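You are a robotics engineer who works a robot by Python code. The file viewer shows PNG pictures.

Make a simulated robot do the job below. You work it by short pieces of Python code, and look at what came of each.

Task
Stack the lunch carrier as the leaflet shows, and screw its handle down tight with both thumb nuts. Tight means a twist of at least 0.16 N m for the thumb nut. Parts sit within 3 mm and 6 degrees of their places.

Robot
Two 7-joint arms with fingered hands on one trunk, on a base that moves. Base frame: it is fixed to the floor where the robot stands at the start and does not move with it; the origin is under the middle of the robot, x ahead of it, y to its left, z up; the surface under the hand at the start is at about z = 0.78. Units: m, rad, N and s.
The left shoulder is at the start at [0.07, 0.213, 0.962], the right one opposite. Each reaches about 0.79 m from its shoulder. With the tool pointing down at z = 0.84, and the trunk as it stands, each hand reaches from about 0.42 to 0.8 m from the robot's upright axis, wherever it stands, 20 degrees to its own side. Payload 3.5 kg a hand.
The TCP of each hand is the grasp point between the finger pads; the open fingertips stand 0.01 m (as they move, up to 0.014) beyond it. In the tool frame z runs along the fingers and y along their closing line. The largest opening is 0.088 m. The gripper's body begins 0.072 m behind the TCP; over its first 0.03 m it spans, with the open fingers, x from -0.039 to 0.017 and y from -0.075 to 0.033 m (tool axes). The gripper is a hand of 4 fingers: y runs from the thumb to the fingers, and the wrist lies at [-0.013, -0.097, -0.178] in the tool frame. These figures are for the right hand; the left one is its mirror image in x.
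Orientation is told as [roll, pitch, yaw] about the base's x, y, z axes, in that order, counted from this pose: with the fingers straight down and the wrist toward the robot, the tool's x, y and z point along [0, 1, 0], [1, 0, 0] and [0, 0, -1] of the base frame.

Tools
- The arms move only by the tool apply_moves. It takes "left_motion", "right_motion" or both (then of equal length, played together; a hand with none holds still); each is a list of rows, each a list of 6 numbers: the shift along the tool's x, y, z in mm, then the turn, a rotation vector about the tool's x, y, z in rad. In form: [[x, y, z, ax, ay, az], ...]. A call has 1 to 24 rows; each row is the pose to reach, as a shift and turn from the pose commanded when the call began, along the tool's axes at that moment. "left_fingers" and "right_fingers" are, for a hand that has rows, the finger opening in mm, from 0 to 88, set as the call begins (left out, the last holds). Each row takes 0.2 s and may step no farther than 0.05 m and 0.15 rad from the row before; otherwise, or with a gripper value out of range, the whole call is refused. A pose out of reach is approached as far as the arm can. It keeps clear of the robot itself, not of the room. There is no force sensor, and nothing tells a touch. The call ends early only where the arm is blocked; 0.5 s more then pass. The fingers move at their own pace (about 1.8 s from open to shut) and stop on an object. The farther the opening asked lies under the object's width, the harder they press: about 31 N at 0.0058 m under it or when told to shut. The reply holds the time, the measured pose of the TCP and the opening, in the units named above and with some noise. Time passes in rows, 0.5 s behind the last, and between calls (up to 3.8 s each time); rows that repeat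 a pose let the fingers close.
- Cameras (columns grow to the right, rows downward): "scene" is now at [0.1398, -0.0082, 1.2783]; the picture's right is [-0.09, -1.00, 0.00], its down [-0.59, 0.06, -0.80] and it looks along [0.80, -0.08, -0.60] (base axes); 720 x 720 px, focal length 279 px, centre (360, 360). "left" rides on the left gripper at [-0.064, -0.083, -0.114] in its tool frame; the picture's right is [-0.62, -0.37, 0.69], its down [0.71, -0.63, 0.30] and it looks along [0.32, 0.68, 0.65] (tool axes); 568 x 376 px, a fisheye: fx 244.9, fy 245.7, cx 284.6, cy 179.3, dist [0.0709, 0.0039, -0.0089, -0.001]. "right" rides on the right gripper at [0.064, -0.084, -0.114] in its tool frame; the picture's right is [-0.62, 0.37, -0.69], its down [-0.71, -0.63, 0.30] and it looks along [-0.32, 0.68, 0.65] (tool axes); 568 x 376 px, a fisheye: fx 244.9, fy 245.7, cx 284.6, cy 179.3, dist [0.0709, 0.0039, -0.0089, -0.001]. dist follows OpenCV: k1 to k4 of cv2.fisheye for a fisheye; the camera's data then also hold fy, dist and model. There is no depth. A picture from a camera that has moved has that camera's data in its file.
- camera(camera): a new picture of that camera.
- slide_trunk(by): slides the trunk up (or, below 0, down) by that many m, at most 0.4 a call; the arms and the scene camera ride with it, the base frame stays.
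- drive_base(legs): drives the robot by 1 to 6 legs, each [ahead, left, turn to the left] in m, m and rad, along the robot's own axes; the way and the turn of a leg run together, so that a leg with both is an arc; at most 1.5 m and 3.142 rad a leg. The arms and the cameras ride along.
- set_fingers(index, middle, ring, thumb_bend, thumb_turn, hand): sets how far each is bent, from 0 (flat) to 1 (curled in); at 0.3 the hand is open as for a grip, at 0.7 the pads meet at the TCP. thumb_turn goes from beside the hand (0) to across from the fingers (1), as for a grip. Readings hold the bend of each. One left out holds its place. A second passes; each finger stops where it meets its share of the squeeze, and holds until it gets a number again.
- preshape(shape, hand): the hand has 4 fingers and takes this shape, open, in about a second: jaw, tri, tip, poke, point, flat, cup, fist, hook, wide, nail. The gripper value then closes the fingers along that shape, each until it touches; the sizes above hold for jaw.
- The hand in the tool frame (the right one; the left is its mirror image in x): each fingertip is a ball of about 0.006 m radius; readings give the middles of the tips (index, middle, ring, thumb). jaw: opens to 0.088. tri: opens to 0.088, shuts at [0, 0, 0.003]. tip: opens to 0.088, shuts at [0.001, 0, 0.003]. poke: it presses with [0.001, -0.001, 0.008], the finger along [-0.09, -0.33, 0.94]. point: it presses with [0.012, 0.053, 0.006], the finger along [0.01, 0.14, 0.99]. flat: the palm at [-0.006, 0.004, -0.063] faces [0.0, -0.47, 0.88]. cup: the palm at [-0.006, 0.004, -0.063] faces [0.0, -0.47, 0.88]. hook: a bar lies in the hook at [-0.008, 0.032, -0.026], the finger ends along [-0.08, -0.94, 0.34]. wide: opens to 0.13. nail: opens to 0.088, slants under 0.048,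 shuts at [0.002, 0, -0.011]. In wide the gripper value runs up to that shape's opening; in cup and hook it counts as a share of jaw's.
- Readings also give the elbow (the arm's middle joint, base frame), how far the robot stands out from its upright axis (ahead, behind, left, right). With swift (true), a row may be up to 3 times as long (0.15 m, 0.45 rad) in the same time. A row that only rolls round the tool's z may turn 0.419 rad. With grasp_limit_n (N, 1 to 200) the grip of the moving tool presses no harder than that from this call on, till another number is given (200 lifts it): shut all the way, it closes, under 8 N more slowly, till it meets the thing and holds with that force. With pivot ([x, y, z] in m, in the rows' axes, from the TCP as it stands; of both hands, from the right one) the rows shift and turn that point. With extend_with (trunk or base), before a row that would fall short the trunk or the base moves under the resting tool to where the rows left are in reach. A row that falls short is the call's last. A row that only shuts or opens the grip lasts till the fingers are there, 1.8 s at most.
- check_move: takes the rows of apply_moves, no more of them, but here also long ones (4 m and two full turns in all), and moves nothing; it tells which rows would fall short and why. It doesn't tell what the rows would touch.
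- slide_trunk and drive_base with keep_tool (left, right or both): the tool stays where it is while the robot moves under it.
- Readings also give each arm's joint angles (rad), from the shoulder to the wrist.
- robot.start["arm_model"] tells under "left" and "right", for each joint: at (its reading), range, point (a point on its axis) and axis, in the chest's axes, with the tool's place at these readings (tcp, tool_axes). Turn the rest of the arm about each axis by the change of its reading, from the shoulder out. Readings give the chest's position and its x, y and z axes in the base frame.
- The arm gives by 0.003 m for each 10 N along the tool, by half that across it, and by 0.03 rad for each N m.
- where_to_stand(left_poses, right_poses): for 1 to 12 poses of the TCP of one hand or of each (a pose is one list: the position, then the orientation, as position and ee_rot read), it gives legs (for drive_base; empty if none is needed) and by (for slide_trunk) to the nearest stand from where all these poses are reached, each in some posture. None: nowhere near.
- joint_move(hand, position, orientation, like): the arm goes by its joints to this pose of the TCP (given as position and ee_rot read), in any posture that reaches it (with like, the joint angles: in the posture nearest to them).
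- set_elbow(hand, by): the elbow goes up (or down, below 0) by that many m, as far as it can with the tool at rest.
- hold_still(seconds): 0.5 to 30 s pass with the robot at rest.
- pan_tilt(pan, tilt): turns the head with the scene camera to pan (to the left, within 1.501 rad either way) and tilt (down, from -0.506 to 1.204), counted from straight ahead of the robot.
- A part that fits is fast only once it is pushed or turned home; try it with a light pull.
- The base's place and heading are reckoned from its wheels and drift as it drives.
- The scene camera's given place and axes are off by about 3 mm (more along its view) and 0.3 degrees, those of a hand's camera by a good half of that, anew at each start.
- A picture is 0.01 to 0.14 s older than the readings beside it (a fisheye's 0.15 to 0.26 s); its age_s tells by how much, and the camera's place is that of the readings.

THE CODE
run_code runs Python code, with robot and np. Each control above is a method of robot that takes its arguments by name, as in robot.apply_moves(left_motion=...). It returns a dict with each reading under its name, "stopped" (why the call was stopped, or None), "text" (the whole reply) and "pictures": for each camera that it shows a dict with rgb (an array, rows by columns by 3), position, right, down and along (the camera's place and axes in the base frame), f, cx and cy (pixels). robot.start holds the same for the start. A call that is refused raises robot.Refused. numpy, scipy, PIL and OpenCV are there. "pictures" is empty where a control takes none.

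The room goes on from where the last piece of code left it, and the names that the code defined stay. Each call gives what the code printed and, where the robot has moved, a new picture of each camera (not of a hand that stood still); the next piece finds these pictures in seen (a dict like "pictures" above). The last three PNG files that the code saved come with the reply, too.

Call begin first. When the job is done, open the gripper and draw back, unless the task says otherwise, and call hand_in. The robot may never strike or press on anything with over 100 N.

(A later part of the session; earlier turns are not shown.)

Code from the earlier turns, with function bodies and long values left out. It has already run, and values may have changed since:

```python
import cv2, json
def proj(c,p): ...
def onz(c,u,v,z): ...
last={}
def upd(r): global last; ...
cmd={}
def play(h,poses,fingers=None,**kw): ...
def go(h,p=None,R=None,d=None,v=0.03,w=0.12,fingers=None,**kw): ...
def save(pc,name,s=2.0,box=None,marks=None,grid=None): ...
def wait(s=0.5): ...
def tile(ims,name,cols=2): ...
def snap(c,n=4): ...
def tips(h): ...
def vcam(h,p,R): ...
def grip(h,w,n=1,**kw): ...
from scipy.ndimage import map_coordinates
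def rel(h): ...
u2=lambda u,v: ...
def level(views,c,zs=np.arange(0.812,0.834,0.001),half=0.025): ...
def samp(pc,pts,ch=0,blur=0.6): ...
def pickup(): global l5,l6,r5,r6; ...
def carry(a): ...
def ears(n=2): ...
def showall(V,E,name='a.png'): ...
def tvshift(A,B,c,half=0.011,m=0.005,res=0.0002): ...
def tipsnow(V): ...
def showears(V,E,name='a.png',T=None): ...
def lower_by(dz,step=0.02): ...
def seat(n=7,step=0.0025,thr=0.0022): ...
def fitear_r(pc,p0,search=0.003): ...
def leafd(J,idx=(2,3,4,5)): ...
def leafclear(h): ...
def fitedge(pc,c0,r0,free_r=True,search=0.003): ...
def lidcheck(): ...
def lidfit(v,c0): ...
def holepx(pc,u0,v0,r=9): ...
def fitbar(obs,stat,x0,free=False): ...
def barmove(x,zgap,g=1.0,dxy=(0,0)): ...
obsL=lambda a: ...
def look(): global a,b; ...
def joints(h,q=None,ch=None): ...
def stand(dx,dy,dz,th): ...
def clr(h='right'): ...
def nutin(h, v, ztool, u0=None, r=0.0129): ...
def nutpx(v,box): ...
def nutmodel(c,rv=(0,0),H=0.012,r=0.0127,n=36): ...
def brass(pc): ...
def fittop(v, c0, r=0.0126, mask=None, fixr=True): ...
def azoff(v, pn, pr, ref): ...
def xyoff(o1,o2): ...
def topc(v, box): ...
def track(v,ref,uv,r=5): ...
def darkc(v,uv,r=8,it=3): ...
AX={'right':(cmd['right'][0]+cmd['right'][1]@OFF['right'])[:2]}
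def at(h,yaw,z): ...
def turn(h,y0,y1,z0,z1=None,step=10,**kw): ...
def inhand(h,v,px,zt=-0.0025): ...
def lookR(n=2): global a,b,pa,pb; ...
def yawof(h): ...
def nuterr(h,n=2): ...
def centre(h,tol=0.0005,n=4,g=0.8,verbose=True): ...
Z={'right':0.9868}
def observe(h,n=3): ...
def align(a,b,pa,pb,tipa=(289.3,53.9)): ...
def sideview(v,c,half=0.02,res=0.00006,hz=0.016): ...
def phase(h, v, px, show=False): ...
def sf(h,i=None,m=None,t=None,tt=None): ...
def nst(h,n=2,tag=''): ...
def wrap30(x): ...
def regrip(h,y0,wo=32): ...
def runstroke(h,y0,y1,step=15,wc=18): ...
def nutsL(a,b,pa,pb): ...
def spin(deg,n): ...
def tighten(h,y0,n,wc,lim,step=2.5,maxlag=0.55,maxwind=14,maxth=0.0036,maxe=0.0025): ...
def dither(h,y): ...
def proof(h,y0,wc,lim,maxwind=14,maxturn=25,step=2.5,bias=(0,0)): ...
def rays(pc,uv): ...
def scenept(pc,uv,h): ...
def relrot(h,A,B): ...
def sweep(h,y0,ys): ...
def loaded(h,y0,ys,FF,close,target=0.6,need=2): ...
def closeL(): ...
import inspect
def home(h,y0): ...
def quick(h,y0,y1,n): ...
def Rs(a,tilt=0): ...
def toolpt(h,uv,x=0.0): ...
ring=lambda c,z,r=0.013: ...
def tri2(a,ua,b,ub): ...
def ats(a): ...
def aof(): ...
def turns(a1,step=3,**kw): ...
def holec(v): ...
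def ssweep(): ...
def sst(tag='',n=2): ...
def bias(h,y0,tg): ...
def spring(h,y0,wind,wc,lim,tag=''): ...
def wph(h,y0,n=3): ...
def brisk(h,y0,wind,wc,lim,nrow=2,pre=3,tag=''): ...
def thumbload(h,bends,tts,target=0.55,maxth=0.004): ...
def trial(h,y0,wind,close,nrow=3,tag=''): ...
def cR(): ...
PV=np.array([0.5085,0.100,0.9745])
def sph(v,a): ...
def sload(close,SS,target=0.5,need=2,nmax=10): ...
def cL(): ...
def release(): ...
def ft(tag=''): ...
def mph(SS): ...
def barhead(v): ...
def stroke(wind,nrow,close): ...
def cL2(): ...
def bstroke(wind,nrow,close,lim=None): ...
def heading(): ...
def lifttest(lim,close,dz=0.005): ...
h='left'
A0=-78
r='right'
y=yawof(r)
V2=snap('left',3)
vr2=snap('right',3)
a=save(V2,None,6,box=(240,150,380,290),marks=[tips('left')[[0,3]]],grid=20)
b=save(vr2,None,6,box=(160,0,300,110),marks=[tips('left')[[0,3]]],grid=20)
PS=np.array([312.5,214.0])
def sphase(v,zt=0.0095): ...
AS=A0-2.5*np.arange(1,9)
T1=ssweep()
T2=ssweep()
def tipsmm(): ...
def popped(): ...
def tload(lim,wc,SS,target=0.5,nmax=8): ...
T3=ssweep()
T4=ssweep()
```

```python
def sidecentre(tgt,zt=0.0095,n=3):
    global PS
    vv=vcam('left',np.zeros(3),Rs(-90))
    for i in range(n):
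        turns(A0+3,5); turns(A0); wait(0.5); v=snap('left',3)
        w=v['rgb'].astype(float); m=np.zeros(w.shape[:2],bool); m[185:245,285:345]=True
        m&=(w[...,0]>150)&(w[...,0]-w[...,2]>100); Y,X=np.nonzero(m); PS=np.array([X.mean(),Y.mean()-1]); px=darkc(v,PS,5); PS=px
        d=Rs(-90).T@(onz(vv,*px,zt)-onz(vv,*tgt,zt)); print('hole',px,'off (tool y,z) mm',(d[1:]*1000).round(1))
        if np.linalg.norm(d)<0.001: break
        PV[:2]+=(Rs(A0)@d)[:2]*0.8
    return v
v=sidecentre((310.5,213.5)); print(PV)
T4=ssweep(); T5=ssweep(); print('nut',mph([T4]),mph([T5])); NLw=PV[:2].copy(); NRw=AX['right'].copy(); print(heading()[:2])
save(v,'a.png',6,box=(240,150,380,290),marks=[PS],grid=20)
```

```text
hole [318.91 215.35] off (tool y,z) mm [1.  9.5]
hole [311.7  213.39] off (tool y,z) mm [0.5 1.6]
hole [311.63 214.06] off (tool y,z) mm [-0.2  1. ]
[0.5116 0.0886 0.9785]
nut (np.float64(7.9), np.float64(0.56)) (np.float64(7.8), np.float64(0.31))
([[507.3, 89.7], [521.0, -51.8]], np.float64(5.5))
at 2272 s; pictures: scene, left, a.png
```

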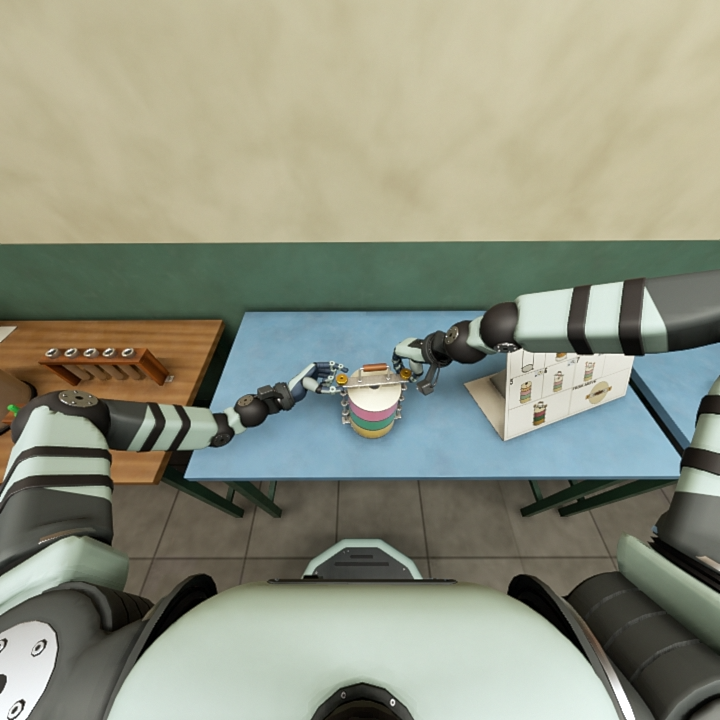

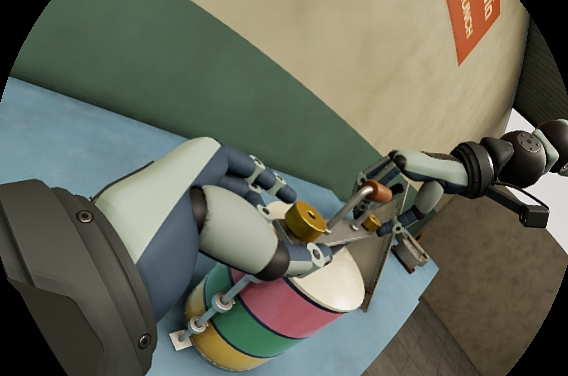

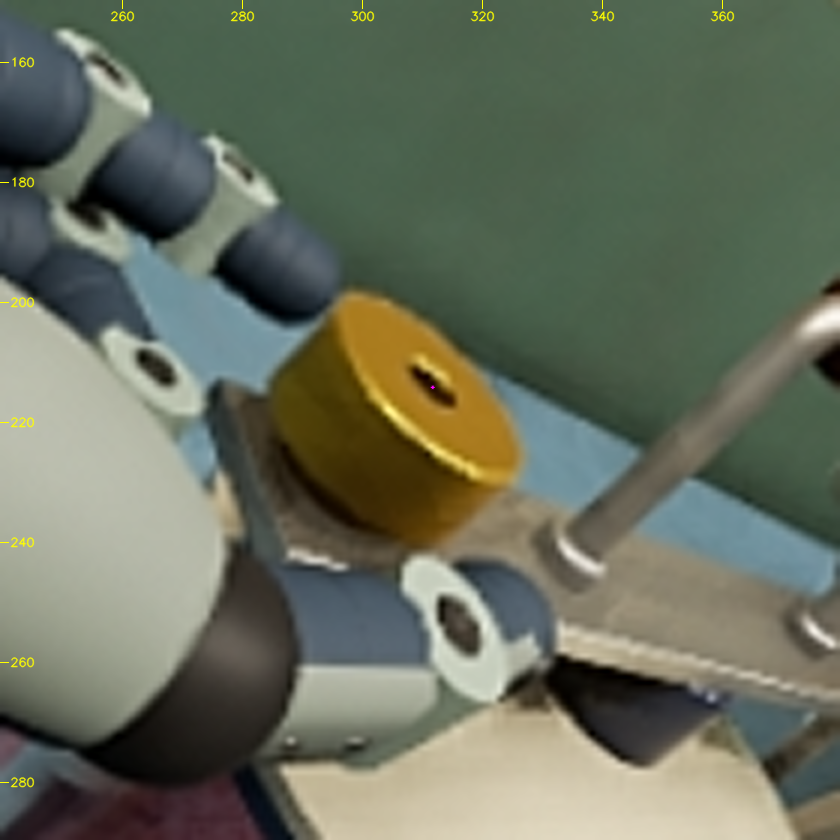

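```python
turns(A0+3,5); turns(A0); grip('left',30,3); wait(0.7); V2=snap('left',3); vr2=snap('right',3); print(rel('left'),holec(V2),tipsmm().tolist())
a=save(V2,None,8,box=(265,170,365,275),marks=[tips('left')[[0,3]]],grid=10)
b=save(vr2,None,8,box=(165,0,265,80),marks=[tips('left')[[0,3]]],grid=10)
tile([a,b],'a.png',2)
for zt in (0.0085,0.0095,0.0105): print(zt,(Rs(-90).T@onz(vcam('left',np.zeros(3),Rs(-90)),*holec(V2),zt)*1000).round(1))
```

```text
(array([-1.8,  0.4, -0.3]), array([-0.05, -0.36, -0.08])) [308.47 212.61] [[-0.5, 21.7, 3.1], [-0.5, -21.3, 2.4]]
0.0085 [-8.5 -3.1 -2.5]
0.0095 [-9.5 -4.7 -4.6]
0.0105 [-10.5  -6.3  -6.7]
at 2276 s; pictures: scene, left, a.png
```

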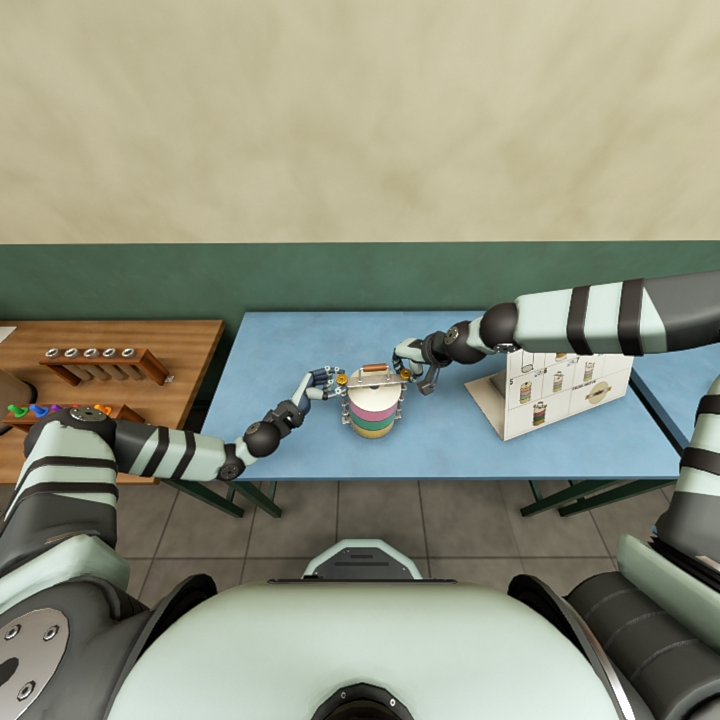

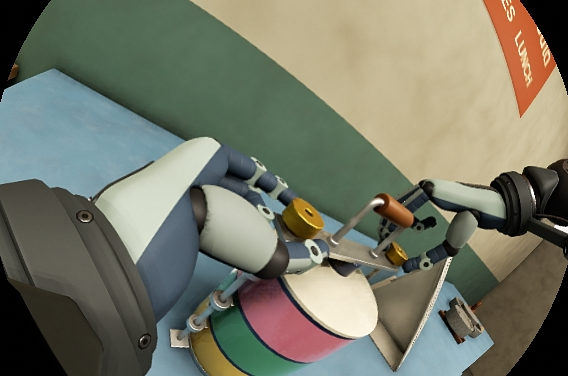

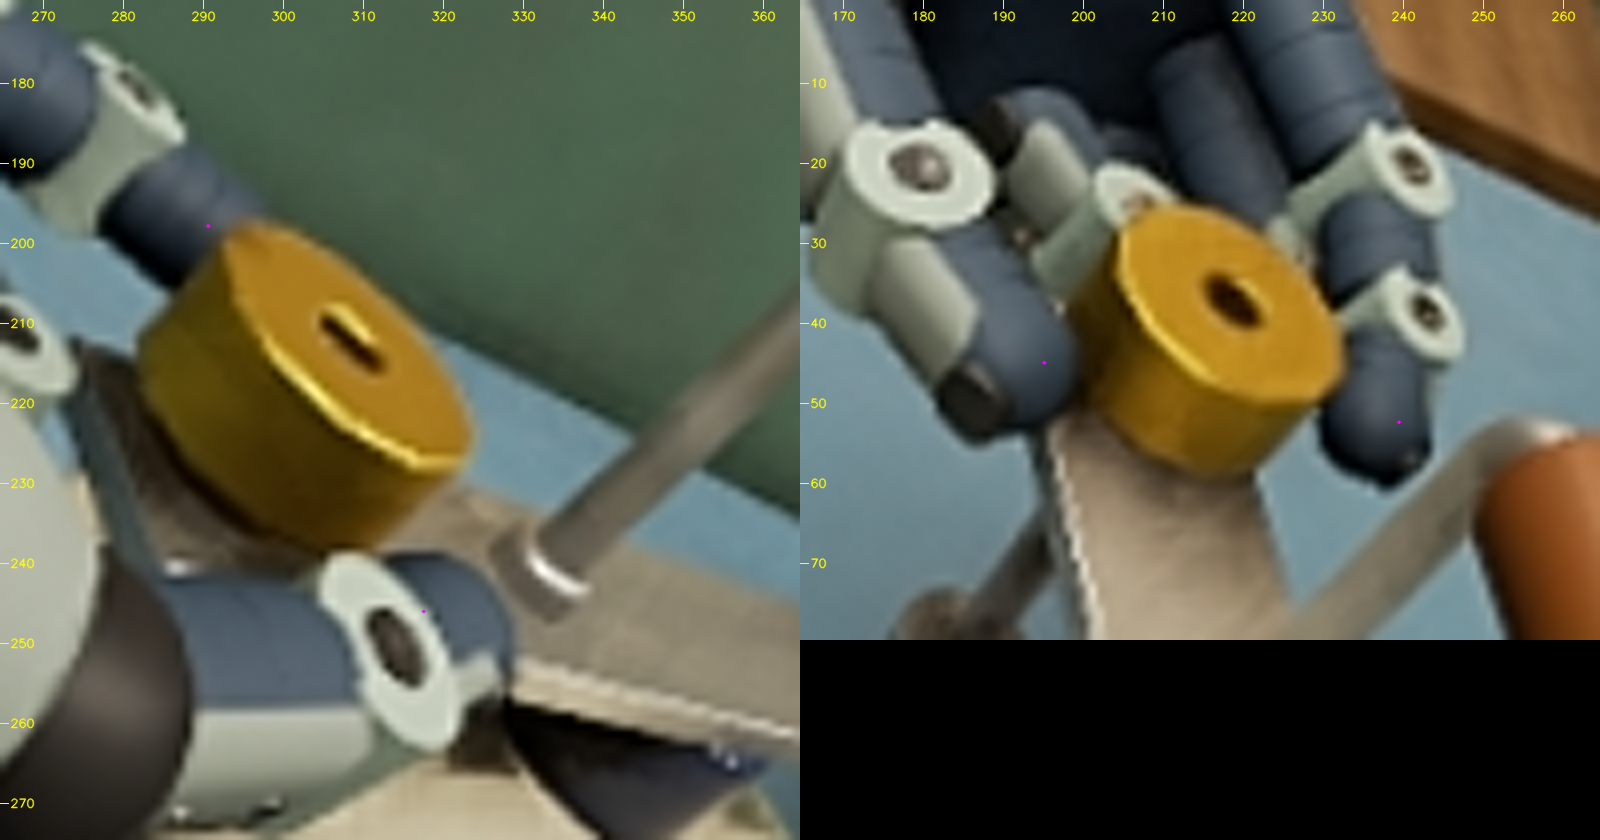

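```python
H,e=tri2(V2,(308.9,211.9),vr2,(218.8,37.0)); I,e2=tri2(V2,(290.3,198.8),vr2,(236.5,53.0)); T,e3=tri2(V2,(320.5,247),vr2,(190.5,45.0))
Rr=cmd['left'][1]; print((Rr.T@(H-(I+T)/2)*1000).round(1),'nut minus mid-tips in tool axes;',e,e2,e3); print((Rr.T@(I-T)*1000).round(1),H)
```

```text
[-8.6 -0.9 -4.7] nut minus mid-tips in tool axes; 1.1700758513208487 1.1567919512499556 2.1669408515343958
[ 1.2 44.4  0.2] [0.506  0.0933 0.987 ]
at 2276 s; pictures: none, as the robot has not moved
```

```python
PV[:2]-=0.0022*Rs(A0)[:2,2]
src=inspect.getsource(tload).replace("turns(A0+3,5); turns(A0); grip('left',30,3); wait(0.5);","grip('left',31,3); fine();")
def fine(tgt=(311.3,213.3)):
    global PS
    turns(A0+3,5); turns(A0)
    for i in range(4):
        wait(0.6); PS=darkc(snap('left',2),(311,213),6); d=PS-np.array(tgt); dz=d@np.array([0.96,0.28])/0.93; print('hole',PS,'ahead by %.1f mm'%dz)
        if abs(dz)<0.9: break
        PV[:2]+=np.clip(dz*0.7,-2.5,2.5)*0.001*Rs(A0)[:2,2]; play('left',[ats(A0)])
exec(src); tload(22,17,(T4,T5),target=0.6)
```

```text
hole [311.6  214.63] ahead by 0.7 mm
shut [[-1.6, 15.0, 1.8], [-0.3, -17.1, 1.4]] sep 32.1 0.0219 [0.63, 0.98, 1.0, 0.59, 1.0] (array([-1.5,  1.1, -2.4]), array([ 0.06, -0.05, -0.03]))
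turn  2.5 give cam [ 0.16 -0.   -0.08] read 0.12 (first 0.00) -> -0.05 N m ph 5.3 (a0.10) px [311.34 212.7 ] [[-1.6, 15.0, 1.8], [-1.1, -16.5, 2.0]]
turn  5.0 give cam [0.18 0.02 0.05] read 0.23 (first 0.23) -> 0.03 N m ph 5.6 (a0.09) px [311.68 212.9 ] [[-2.2, 14.0, 2.1], [-1.1, -16.5, 2.0]]
turn  7.5 give cam [-0.04 -0.12  0.23] read 0.26 (first 0.43) -> 0.13 N m ph 5.9 (a0.09) px [309.9  213.52] [[-2.6, 14.8, 3.7], [-1.0, -17.4, 2.4]]
turn 10.0 give cam [-0.05 -0.12  0.05] read 0.23 (first 0.23) -> 0.03 N m ph 8.2 (a0.11) px [309.04 213.38] [[-3.2, 14.2, 2.6], [-1.0, -17.4, 2.4]]
turn 12.5 give cam [ 0.07 -0.12  0.02] read 0.20 (first 0.20) -> 0.01 N m ph 4.9 (a0.10) px [309.06 213.19] [[-2.1, 14.6, 2.5], [-1.0, -17.4, 2.4]]
turn 15.0 give cam [ 0.06 -0.27 -0.  ] read 0.09 (first 0.32) -> -0.00 N m ph 2.2 (a0.09) px [309.29 213.28] [[-0.2, 14.6, 3.0], [-1.0, -17.4, 2.4]]
turn 17.5 give cam [ 0.04 -0.29  0.18] read 0.46 (first 0.46) -> 0.10 N m ph 5.8 (a0.09) px [309.62 212.92] [[-1.4, 13.2, 2.7], [-1.0, -17.4, 2.4]]
turn 20.0 give cam [-0.07  0.1   0.27] read 0.23 (first 0.29) -> 0.16 N m ph 6.2 (a0.12) px [309.2  213.29] [[-1.3, 13.9, 2.8], [0.0, -18.5, 2.4]]
open (array([ 0.2,  2.2, -2. ]), array([-0.35,  0.05,  0.04]))
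at 2291 s; pictures: scene, left, a.png, b.png
```

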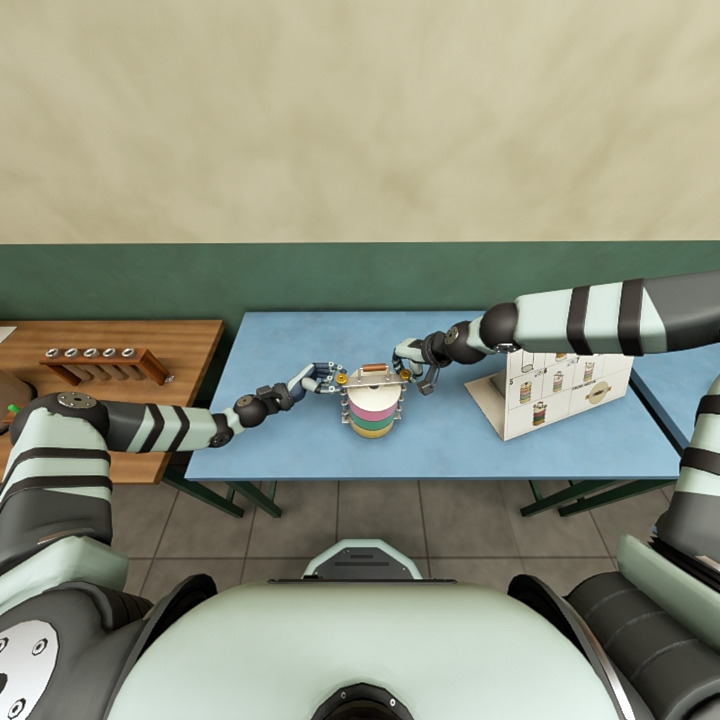

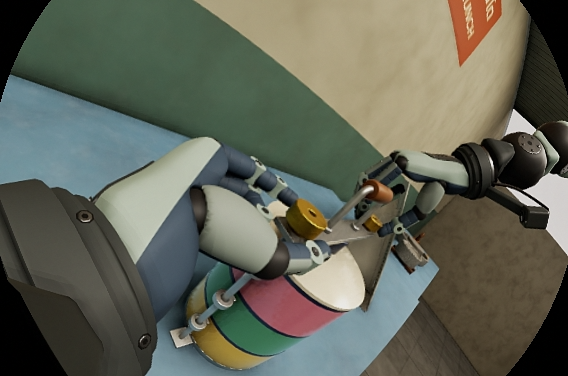

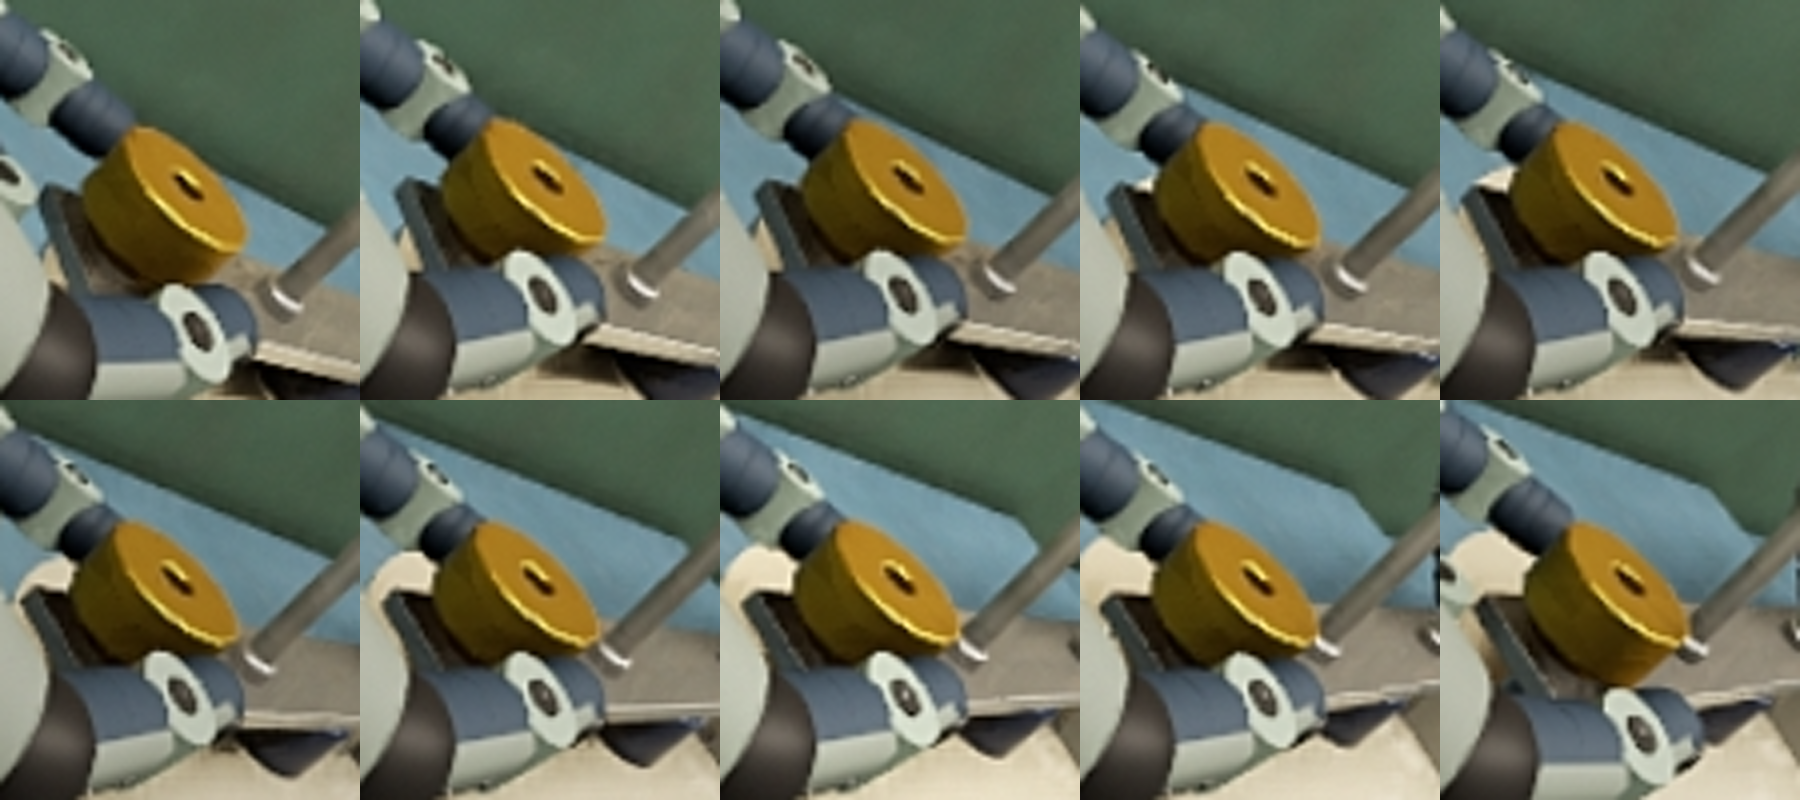

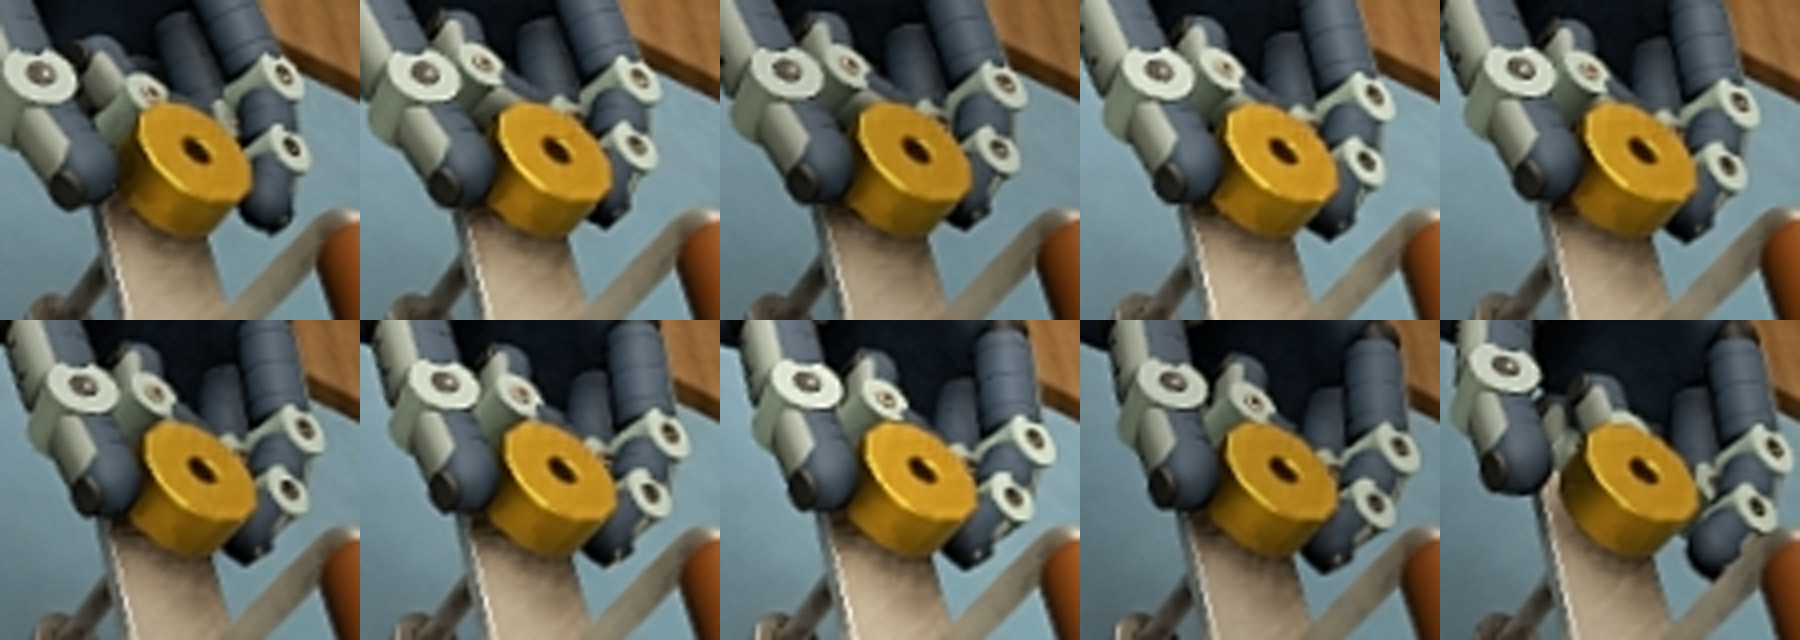

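```python
grip('left',38,2); T6=ssweep(); T7=ssweep(); print('nut',mph([T6]),mph([T7]),'before',mph([T4,T5])); print(heading()[:2]); nst('right',2,'steady')
print(np.round([[S[k][0] for k in range(len(AS))] for S in (T4,T5,T6,T7)],2))
```

```text
nut (np.float64(7.8), np.float64(0.44)) (np.float64(7.1), np.float64(0.56)) before (np.float64(7.8), np.float64(0.33))
([[507.8, 90.8], [520.8, -51.0]], np.float64(5.3))
steady r yaw 40.0 e [-1.5 -2.5] ph 9.3 world 19.3 (a0.09 n97) lag -0.07 rel [1.2 1.2 0.7] w 0.0186 [0.62, 0.63, 0.95, 0.54, 1.0] x [3.9, -9.1, 1.4]
[[-0.05  0.05 -0.15 -0.17 -0.07 -0.09 -0.   -0.08]
 [-0.05 -0.07 -0.09 -0.05 -0.13 -0.04 -0.12 -0.08]
 [ 0.01  0.1   0.14  0.   -0.07 -0.04 -0.06  0.03]
 [-0.05  0.1   0.03  0.01 -0.07  0.02 -0.11 -0.02]]
at 2314 s; pictures: scene, left
```

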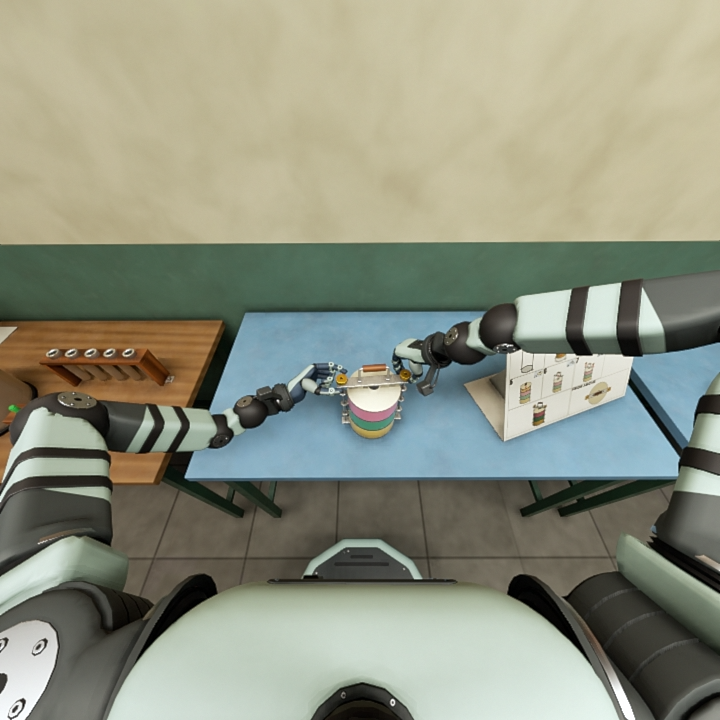

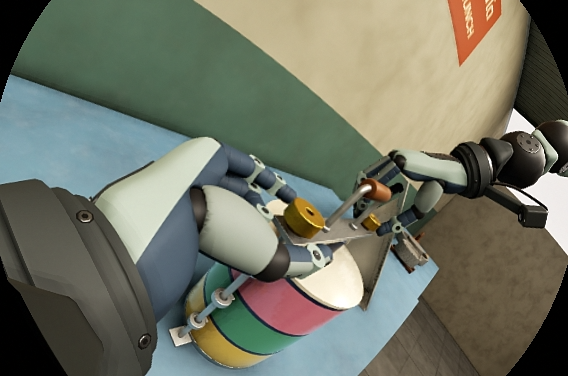

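```python
def tbrisk(lim,wc,wind,nrow,tgt=(310.8,213.3)):
    grip('left',31,3); fine(tgt); out=[]
    try:
        play('left',[ats(A0)]*3+[ats(A0-wind*i/nrow) for i in range(1,nrow+1)],fingers=wc,**({'grasp_limit_n':lim} if lim else {})); out.append(rel('left')[1][2]); T=tipsmm(); v=snap('left',1)
    finally:
        if popped(): print('POPPED: lifting before opening'); go('left',d=[0,0,0.022],v=0.008)
        grip('left',32,3)
    out.append(rel('left')[1][2]); print(lim,out,T.tolist()); return v
PV[2]=0.979
for k in range(2): tbrisk(None,31,16,3)
v=tbrisk(24,16,16,3); save(v,'a.png',5,box=(260,160,370,275)); print(heading()[:2])
```

```text
hole [309.69 212.89] ahead by -1.3 mm
hole [310.07 212.94] ahead by -0.9 mm
None [np.float64(-0.3), np.float64(-0.18)] [[-0.2, 21.0, 2.3], [0.4, -22.3, 3.3]]
hole [310.05 213.  ] ahead by -0.9 mm
None [np.float64(-0.3), np.float64(-0.3)] [[-0.3, 20.7, 2.3], [0.4, -22.3, 3.3]]
hole [311.02 212.93] ahead by 0.1 mm
24 [np.float64(-0.18), np.float64(-0.13)] [[-5.8, 15.6, 3.1], [-0.5, -17.5, 3.1]]
([[508.2, 91.0], [520.6, -50.0]], np.float64(5.0))
at 2334 s; pictures: scene, left, a.png
```

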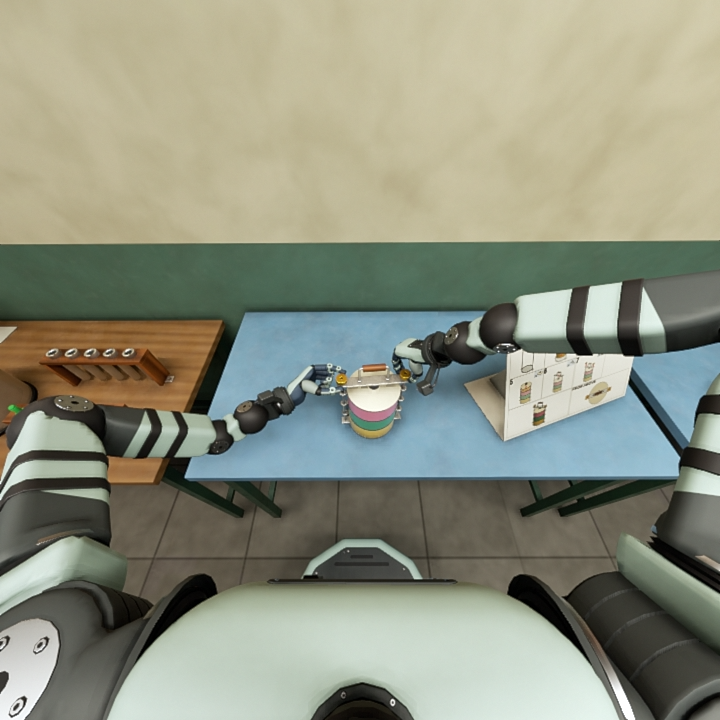

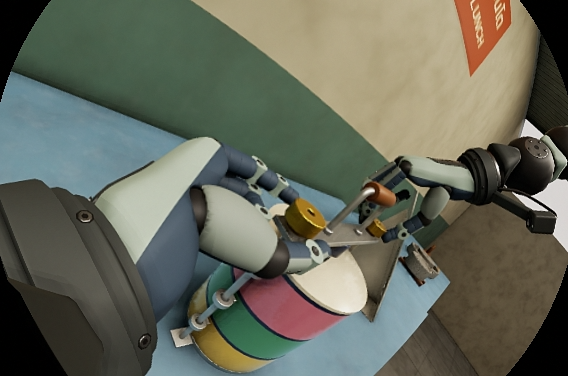

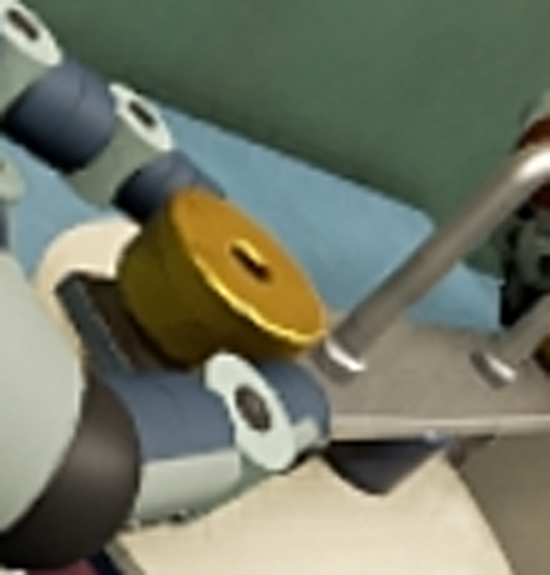

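```python
grip('right',38,3); go('right',d=[0,0,0.035],v=0.012); wait(0.5); hd=heading(); print('free',hd[:2]); NLw,NRw=np.array(hd[0])/1000
v=tbrisk(22,17,12,3); wait(0.5); hd=heading(); print('after',hd[:2]); NLw,NRw=np.array(hd[0])/1000
tile([save(v,None,5,box=(260,160,370,275)),save(hd[2],None,5,box=(290,340,450,470))],'a.png',2)
```

```text
free ([[508.4, 91.3], [520.7, -51.9]], np.float64(4.9))
hole [310.54 212.46] ahead by -0.5 mm
22 [np.float64(-0.06), np.float64(-0.17)] [[0.7, 14.4, 2.9], [-0.2, -18.1, 3.7]]
after ([[508.5, 91.4], [521.2, -51.7]], np.float64(5.1))
at 2345 s; pictures: scene, right, left, a.png
```

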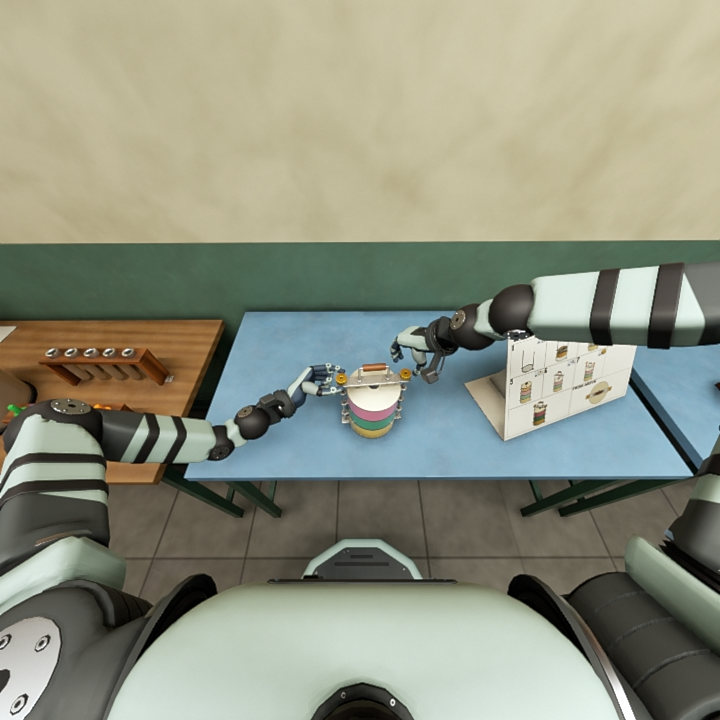

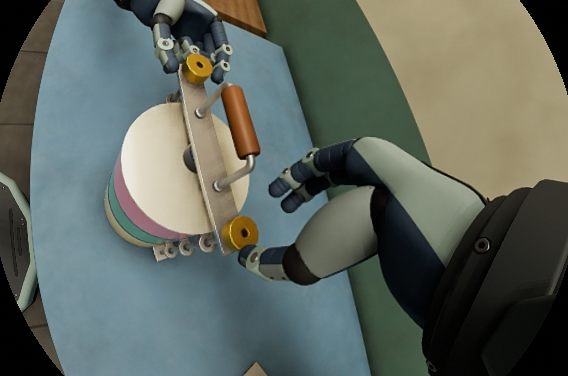

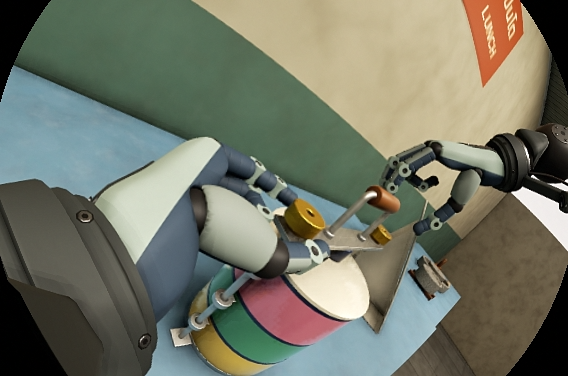

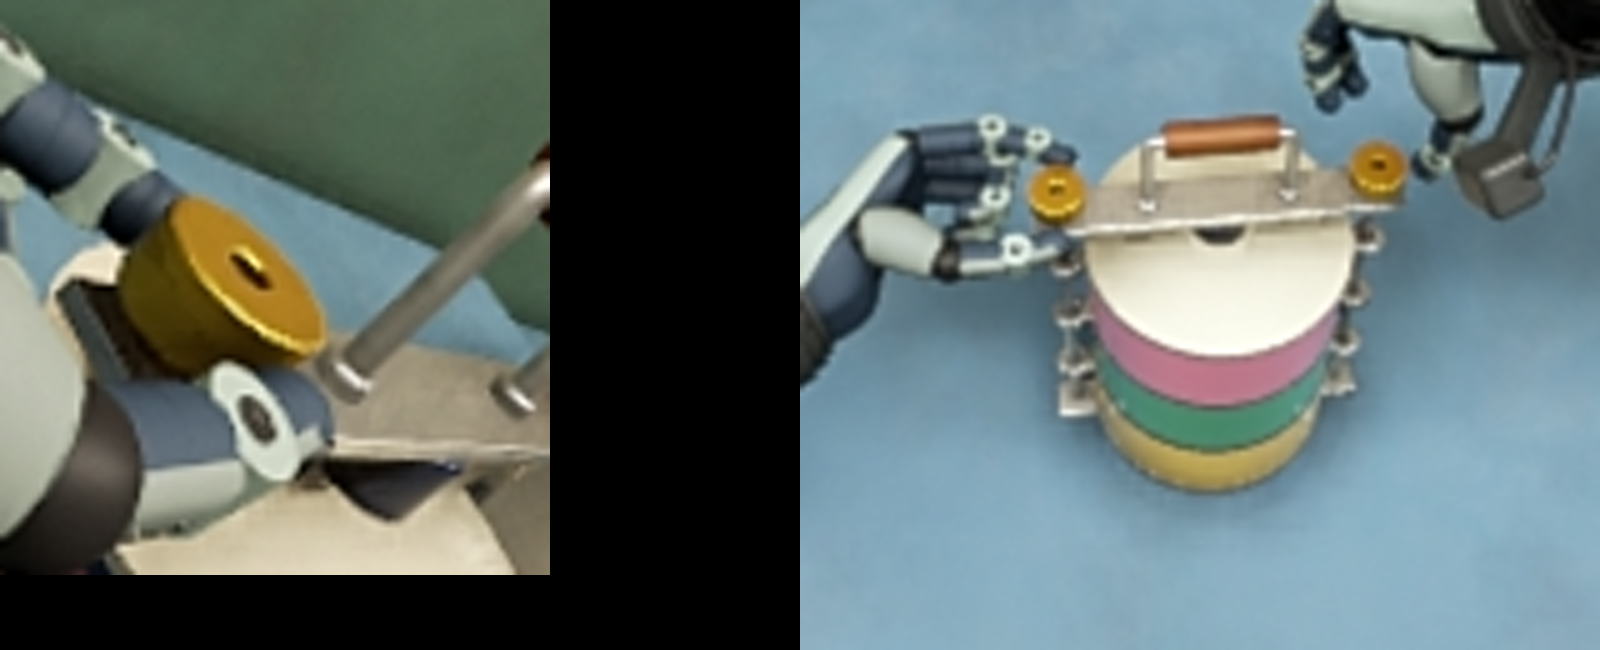

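```python
def tlift(lim,wc,dz=0.005):
    grip('left',31,3); fine((310.8,213.3)); ims=[]; rims=[]
    def m(tag):
        v=snap('left',2); ims.append(v); vr=snap('right',2); rims.append(vr); pr=darkc(vr,m.pr,4); m.pr=pr
        print(lim,tag,'seen from right',pr,'rel',rel('left')[0],rel('left')[1],tipsmm().tolist())
    m.pr=np.array([199.,65.])
    try:
        grip('left',wc,4,grasp_limit_n=lim); m('shut')
        go('left',d=[0,0,dz],v=0.002); wait(0.5); m('up  ')
        go('left',d=[0,0,-dz],v=0.002); wait(0.5); m('down')
    finally:
        if popped(): print('POPPED'); go('left',d=[0,0,0.022],v=0.008)
        grip('left',32,3)
    return [save(v,None,4,box=(265,168,355,268)) for v in ims]+[save(v,None,4,box=(155,20,245,120)) for v in rims]
PV[2]=0.978; A0=-84
tile(tlift(16,19,0.004),'a.png',3); print(heading()[:2])
```

```text
hole [312.03 211.8 ] ahead by 0.8 mm
16 shut seen from right [199.33  64.28] rel [-1.4  1.1 -0.9] [-0.15 -0.36 -0.16] [[0.0, 15.8, 2.5], [0.5, -16.9, 2.4]]
16 up   seen from right [199.03  64.56] rel [-1.5  2.5 -2.9] [-0.11 -0.13 -0.27] [[0.0, 15.8, 2.5], [1.4, -17.2, 2.3]]
16 down seen from right [199.61  64.54] rel [-3.   1.1 -0.8] [-0.03 -0.35 -0.21] [[0.9, 17.1, 3.1], [-0.7, -15.5, 3.3]]
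([[508.5, 90.9], [521.0, -51.8]], np.float64(5.0))
at 2354 s; pictures: scene, left, a.png
```

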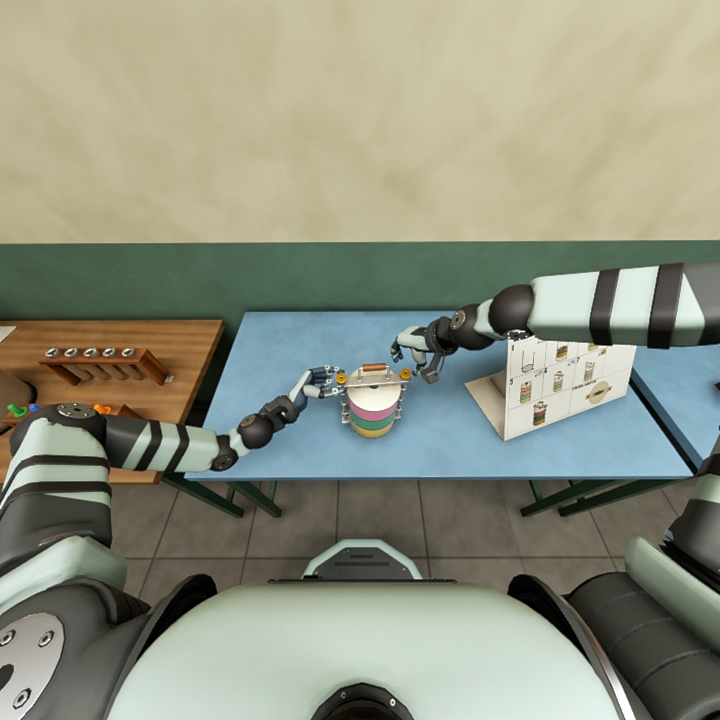

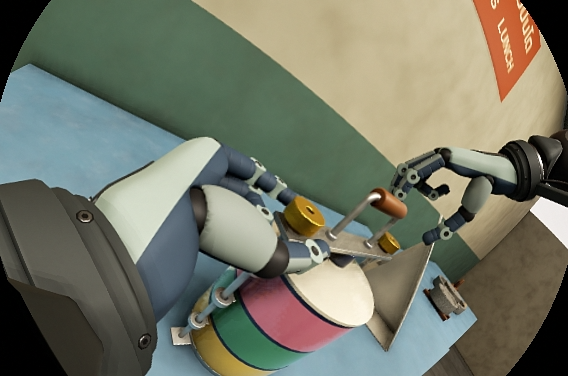

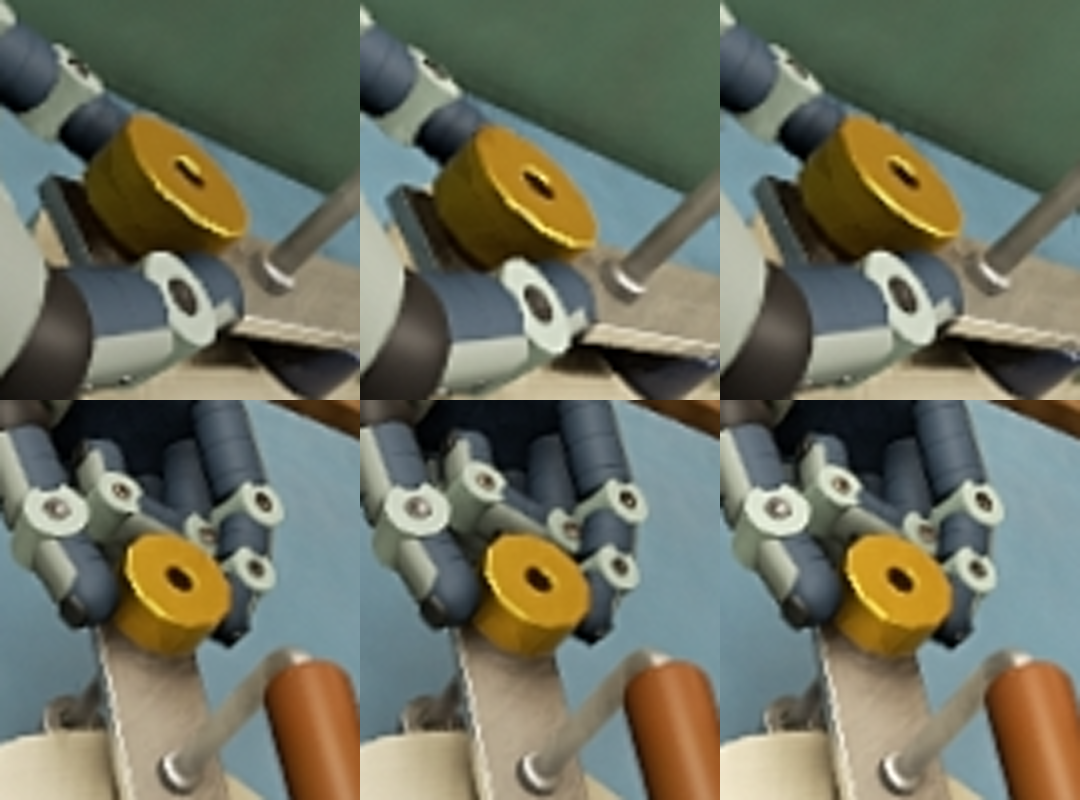

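```python
PV[2]=0.9785; A0=-74
def tswift(lim,wc,wind,nrow,tgt=(310.6,213.3)):
    grip('left',31,3); fine(tgt); out=[]
    try:
        play('left',[ats(A0)]*3+[ats(A0-wind*i/nrow) for i in range(1,nrow+1)],fingers=wc,swift=True,**({'grasp_limit_n':lim} if lim else {})); out.append(rel('left')[1][2]); T=tipsmm(); v=snap('left',1)
    finally:
        if popped(): print('POPPED: lifting before opening'); go('left',d=[0,0,0.022],v=0.008)
        grip('left',32,3)
    out.append(rel('left')[1][2]); print(lim,out,T.tolist()); return v
v0=tswift(None,34,24,2); print('control',heading()[:2])
v=tswift(22,17,24,2); wait(0.5); hd=heading(); print('after',hd[:2]); NLw,NRw=np.array(hd[0])/1000
tile([save(v0,None,4,box=(260,160,370,275)),save(v,None,4,box=(260,160,370,275)),save(hd[2],None,4,box=(290,340,450,470))],'a.png',3)
```

```text
hole [309.19 211.61] ahead by -2.0 mm
hole [310.45 210.08] ahead by -1.1 mm
hole [311.89 211.81] ahead by 0.9 mm
None [np.float64(-0.31), np.float64(-0.19)] [[-0.6, 21.7, 3.4], [-0.1, -22.6, 2.5]]
control ([[508.5, 90.9], [521.1, -52.1]], np.float64(5.0))
hole [312.54 213.4 ] ahead by 2.0 mm
hole [311.29 213.36] ahead by 0.7 mm
22 [np.float64(0.09), np.float64(-0.02)] [[-0.2, 14.7, 2.9], [-1.0, -17.9, 2.6]]
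after ([[508.3, 91.3], [520.8, -52.0]], np.float64(5.0))
at 2371 s; pictures: scene, left, a.png
```

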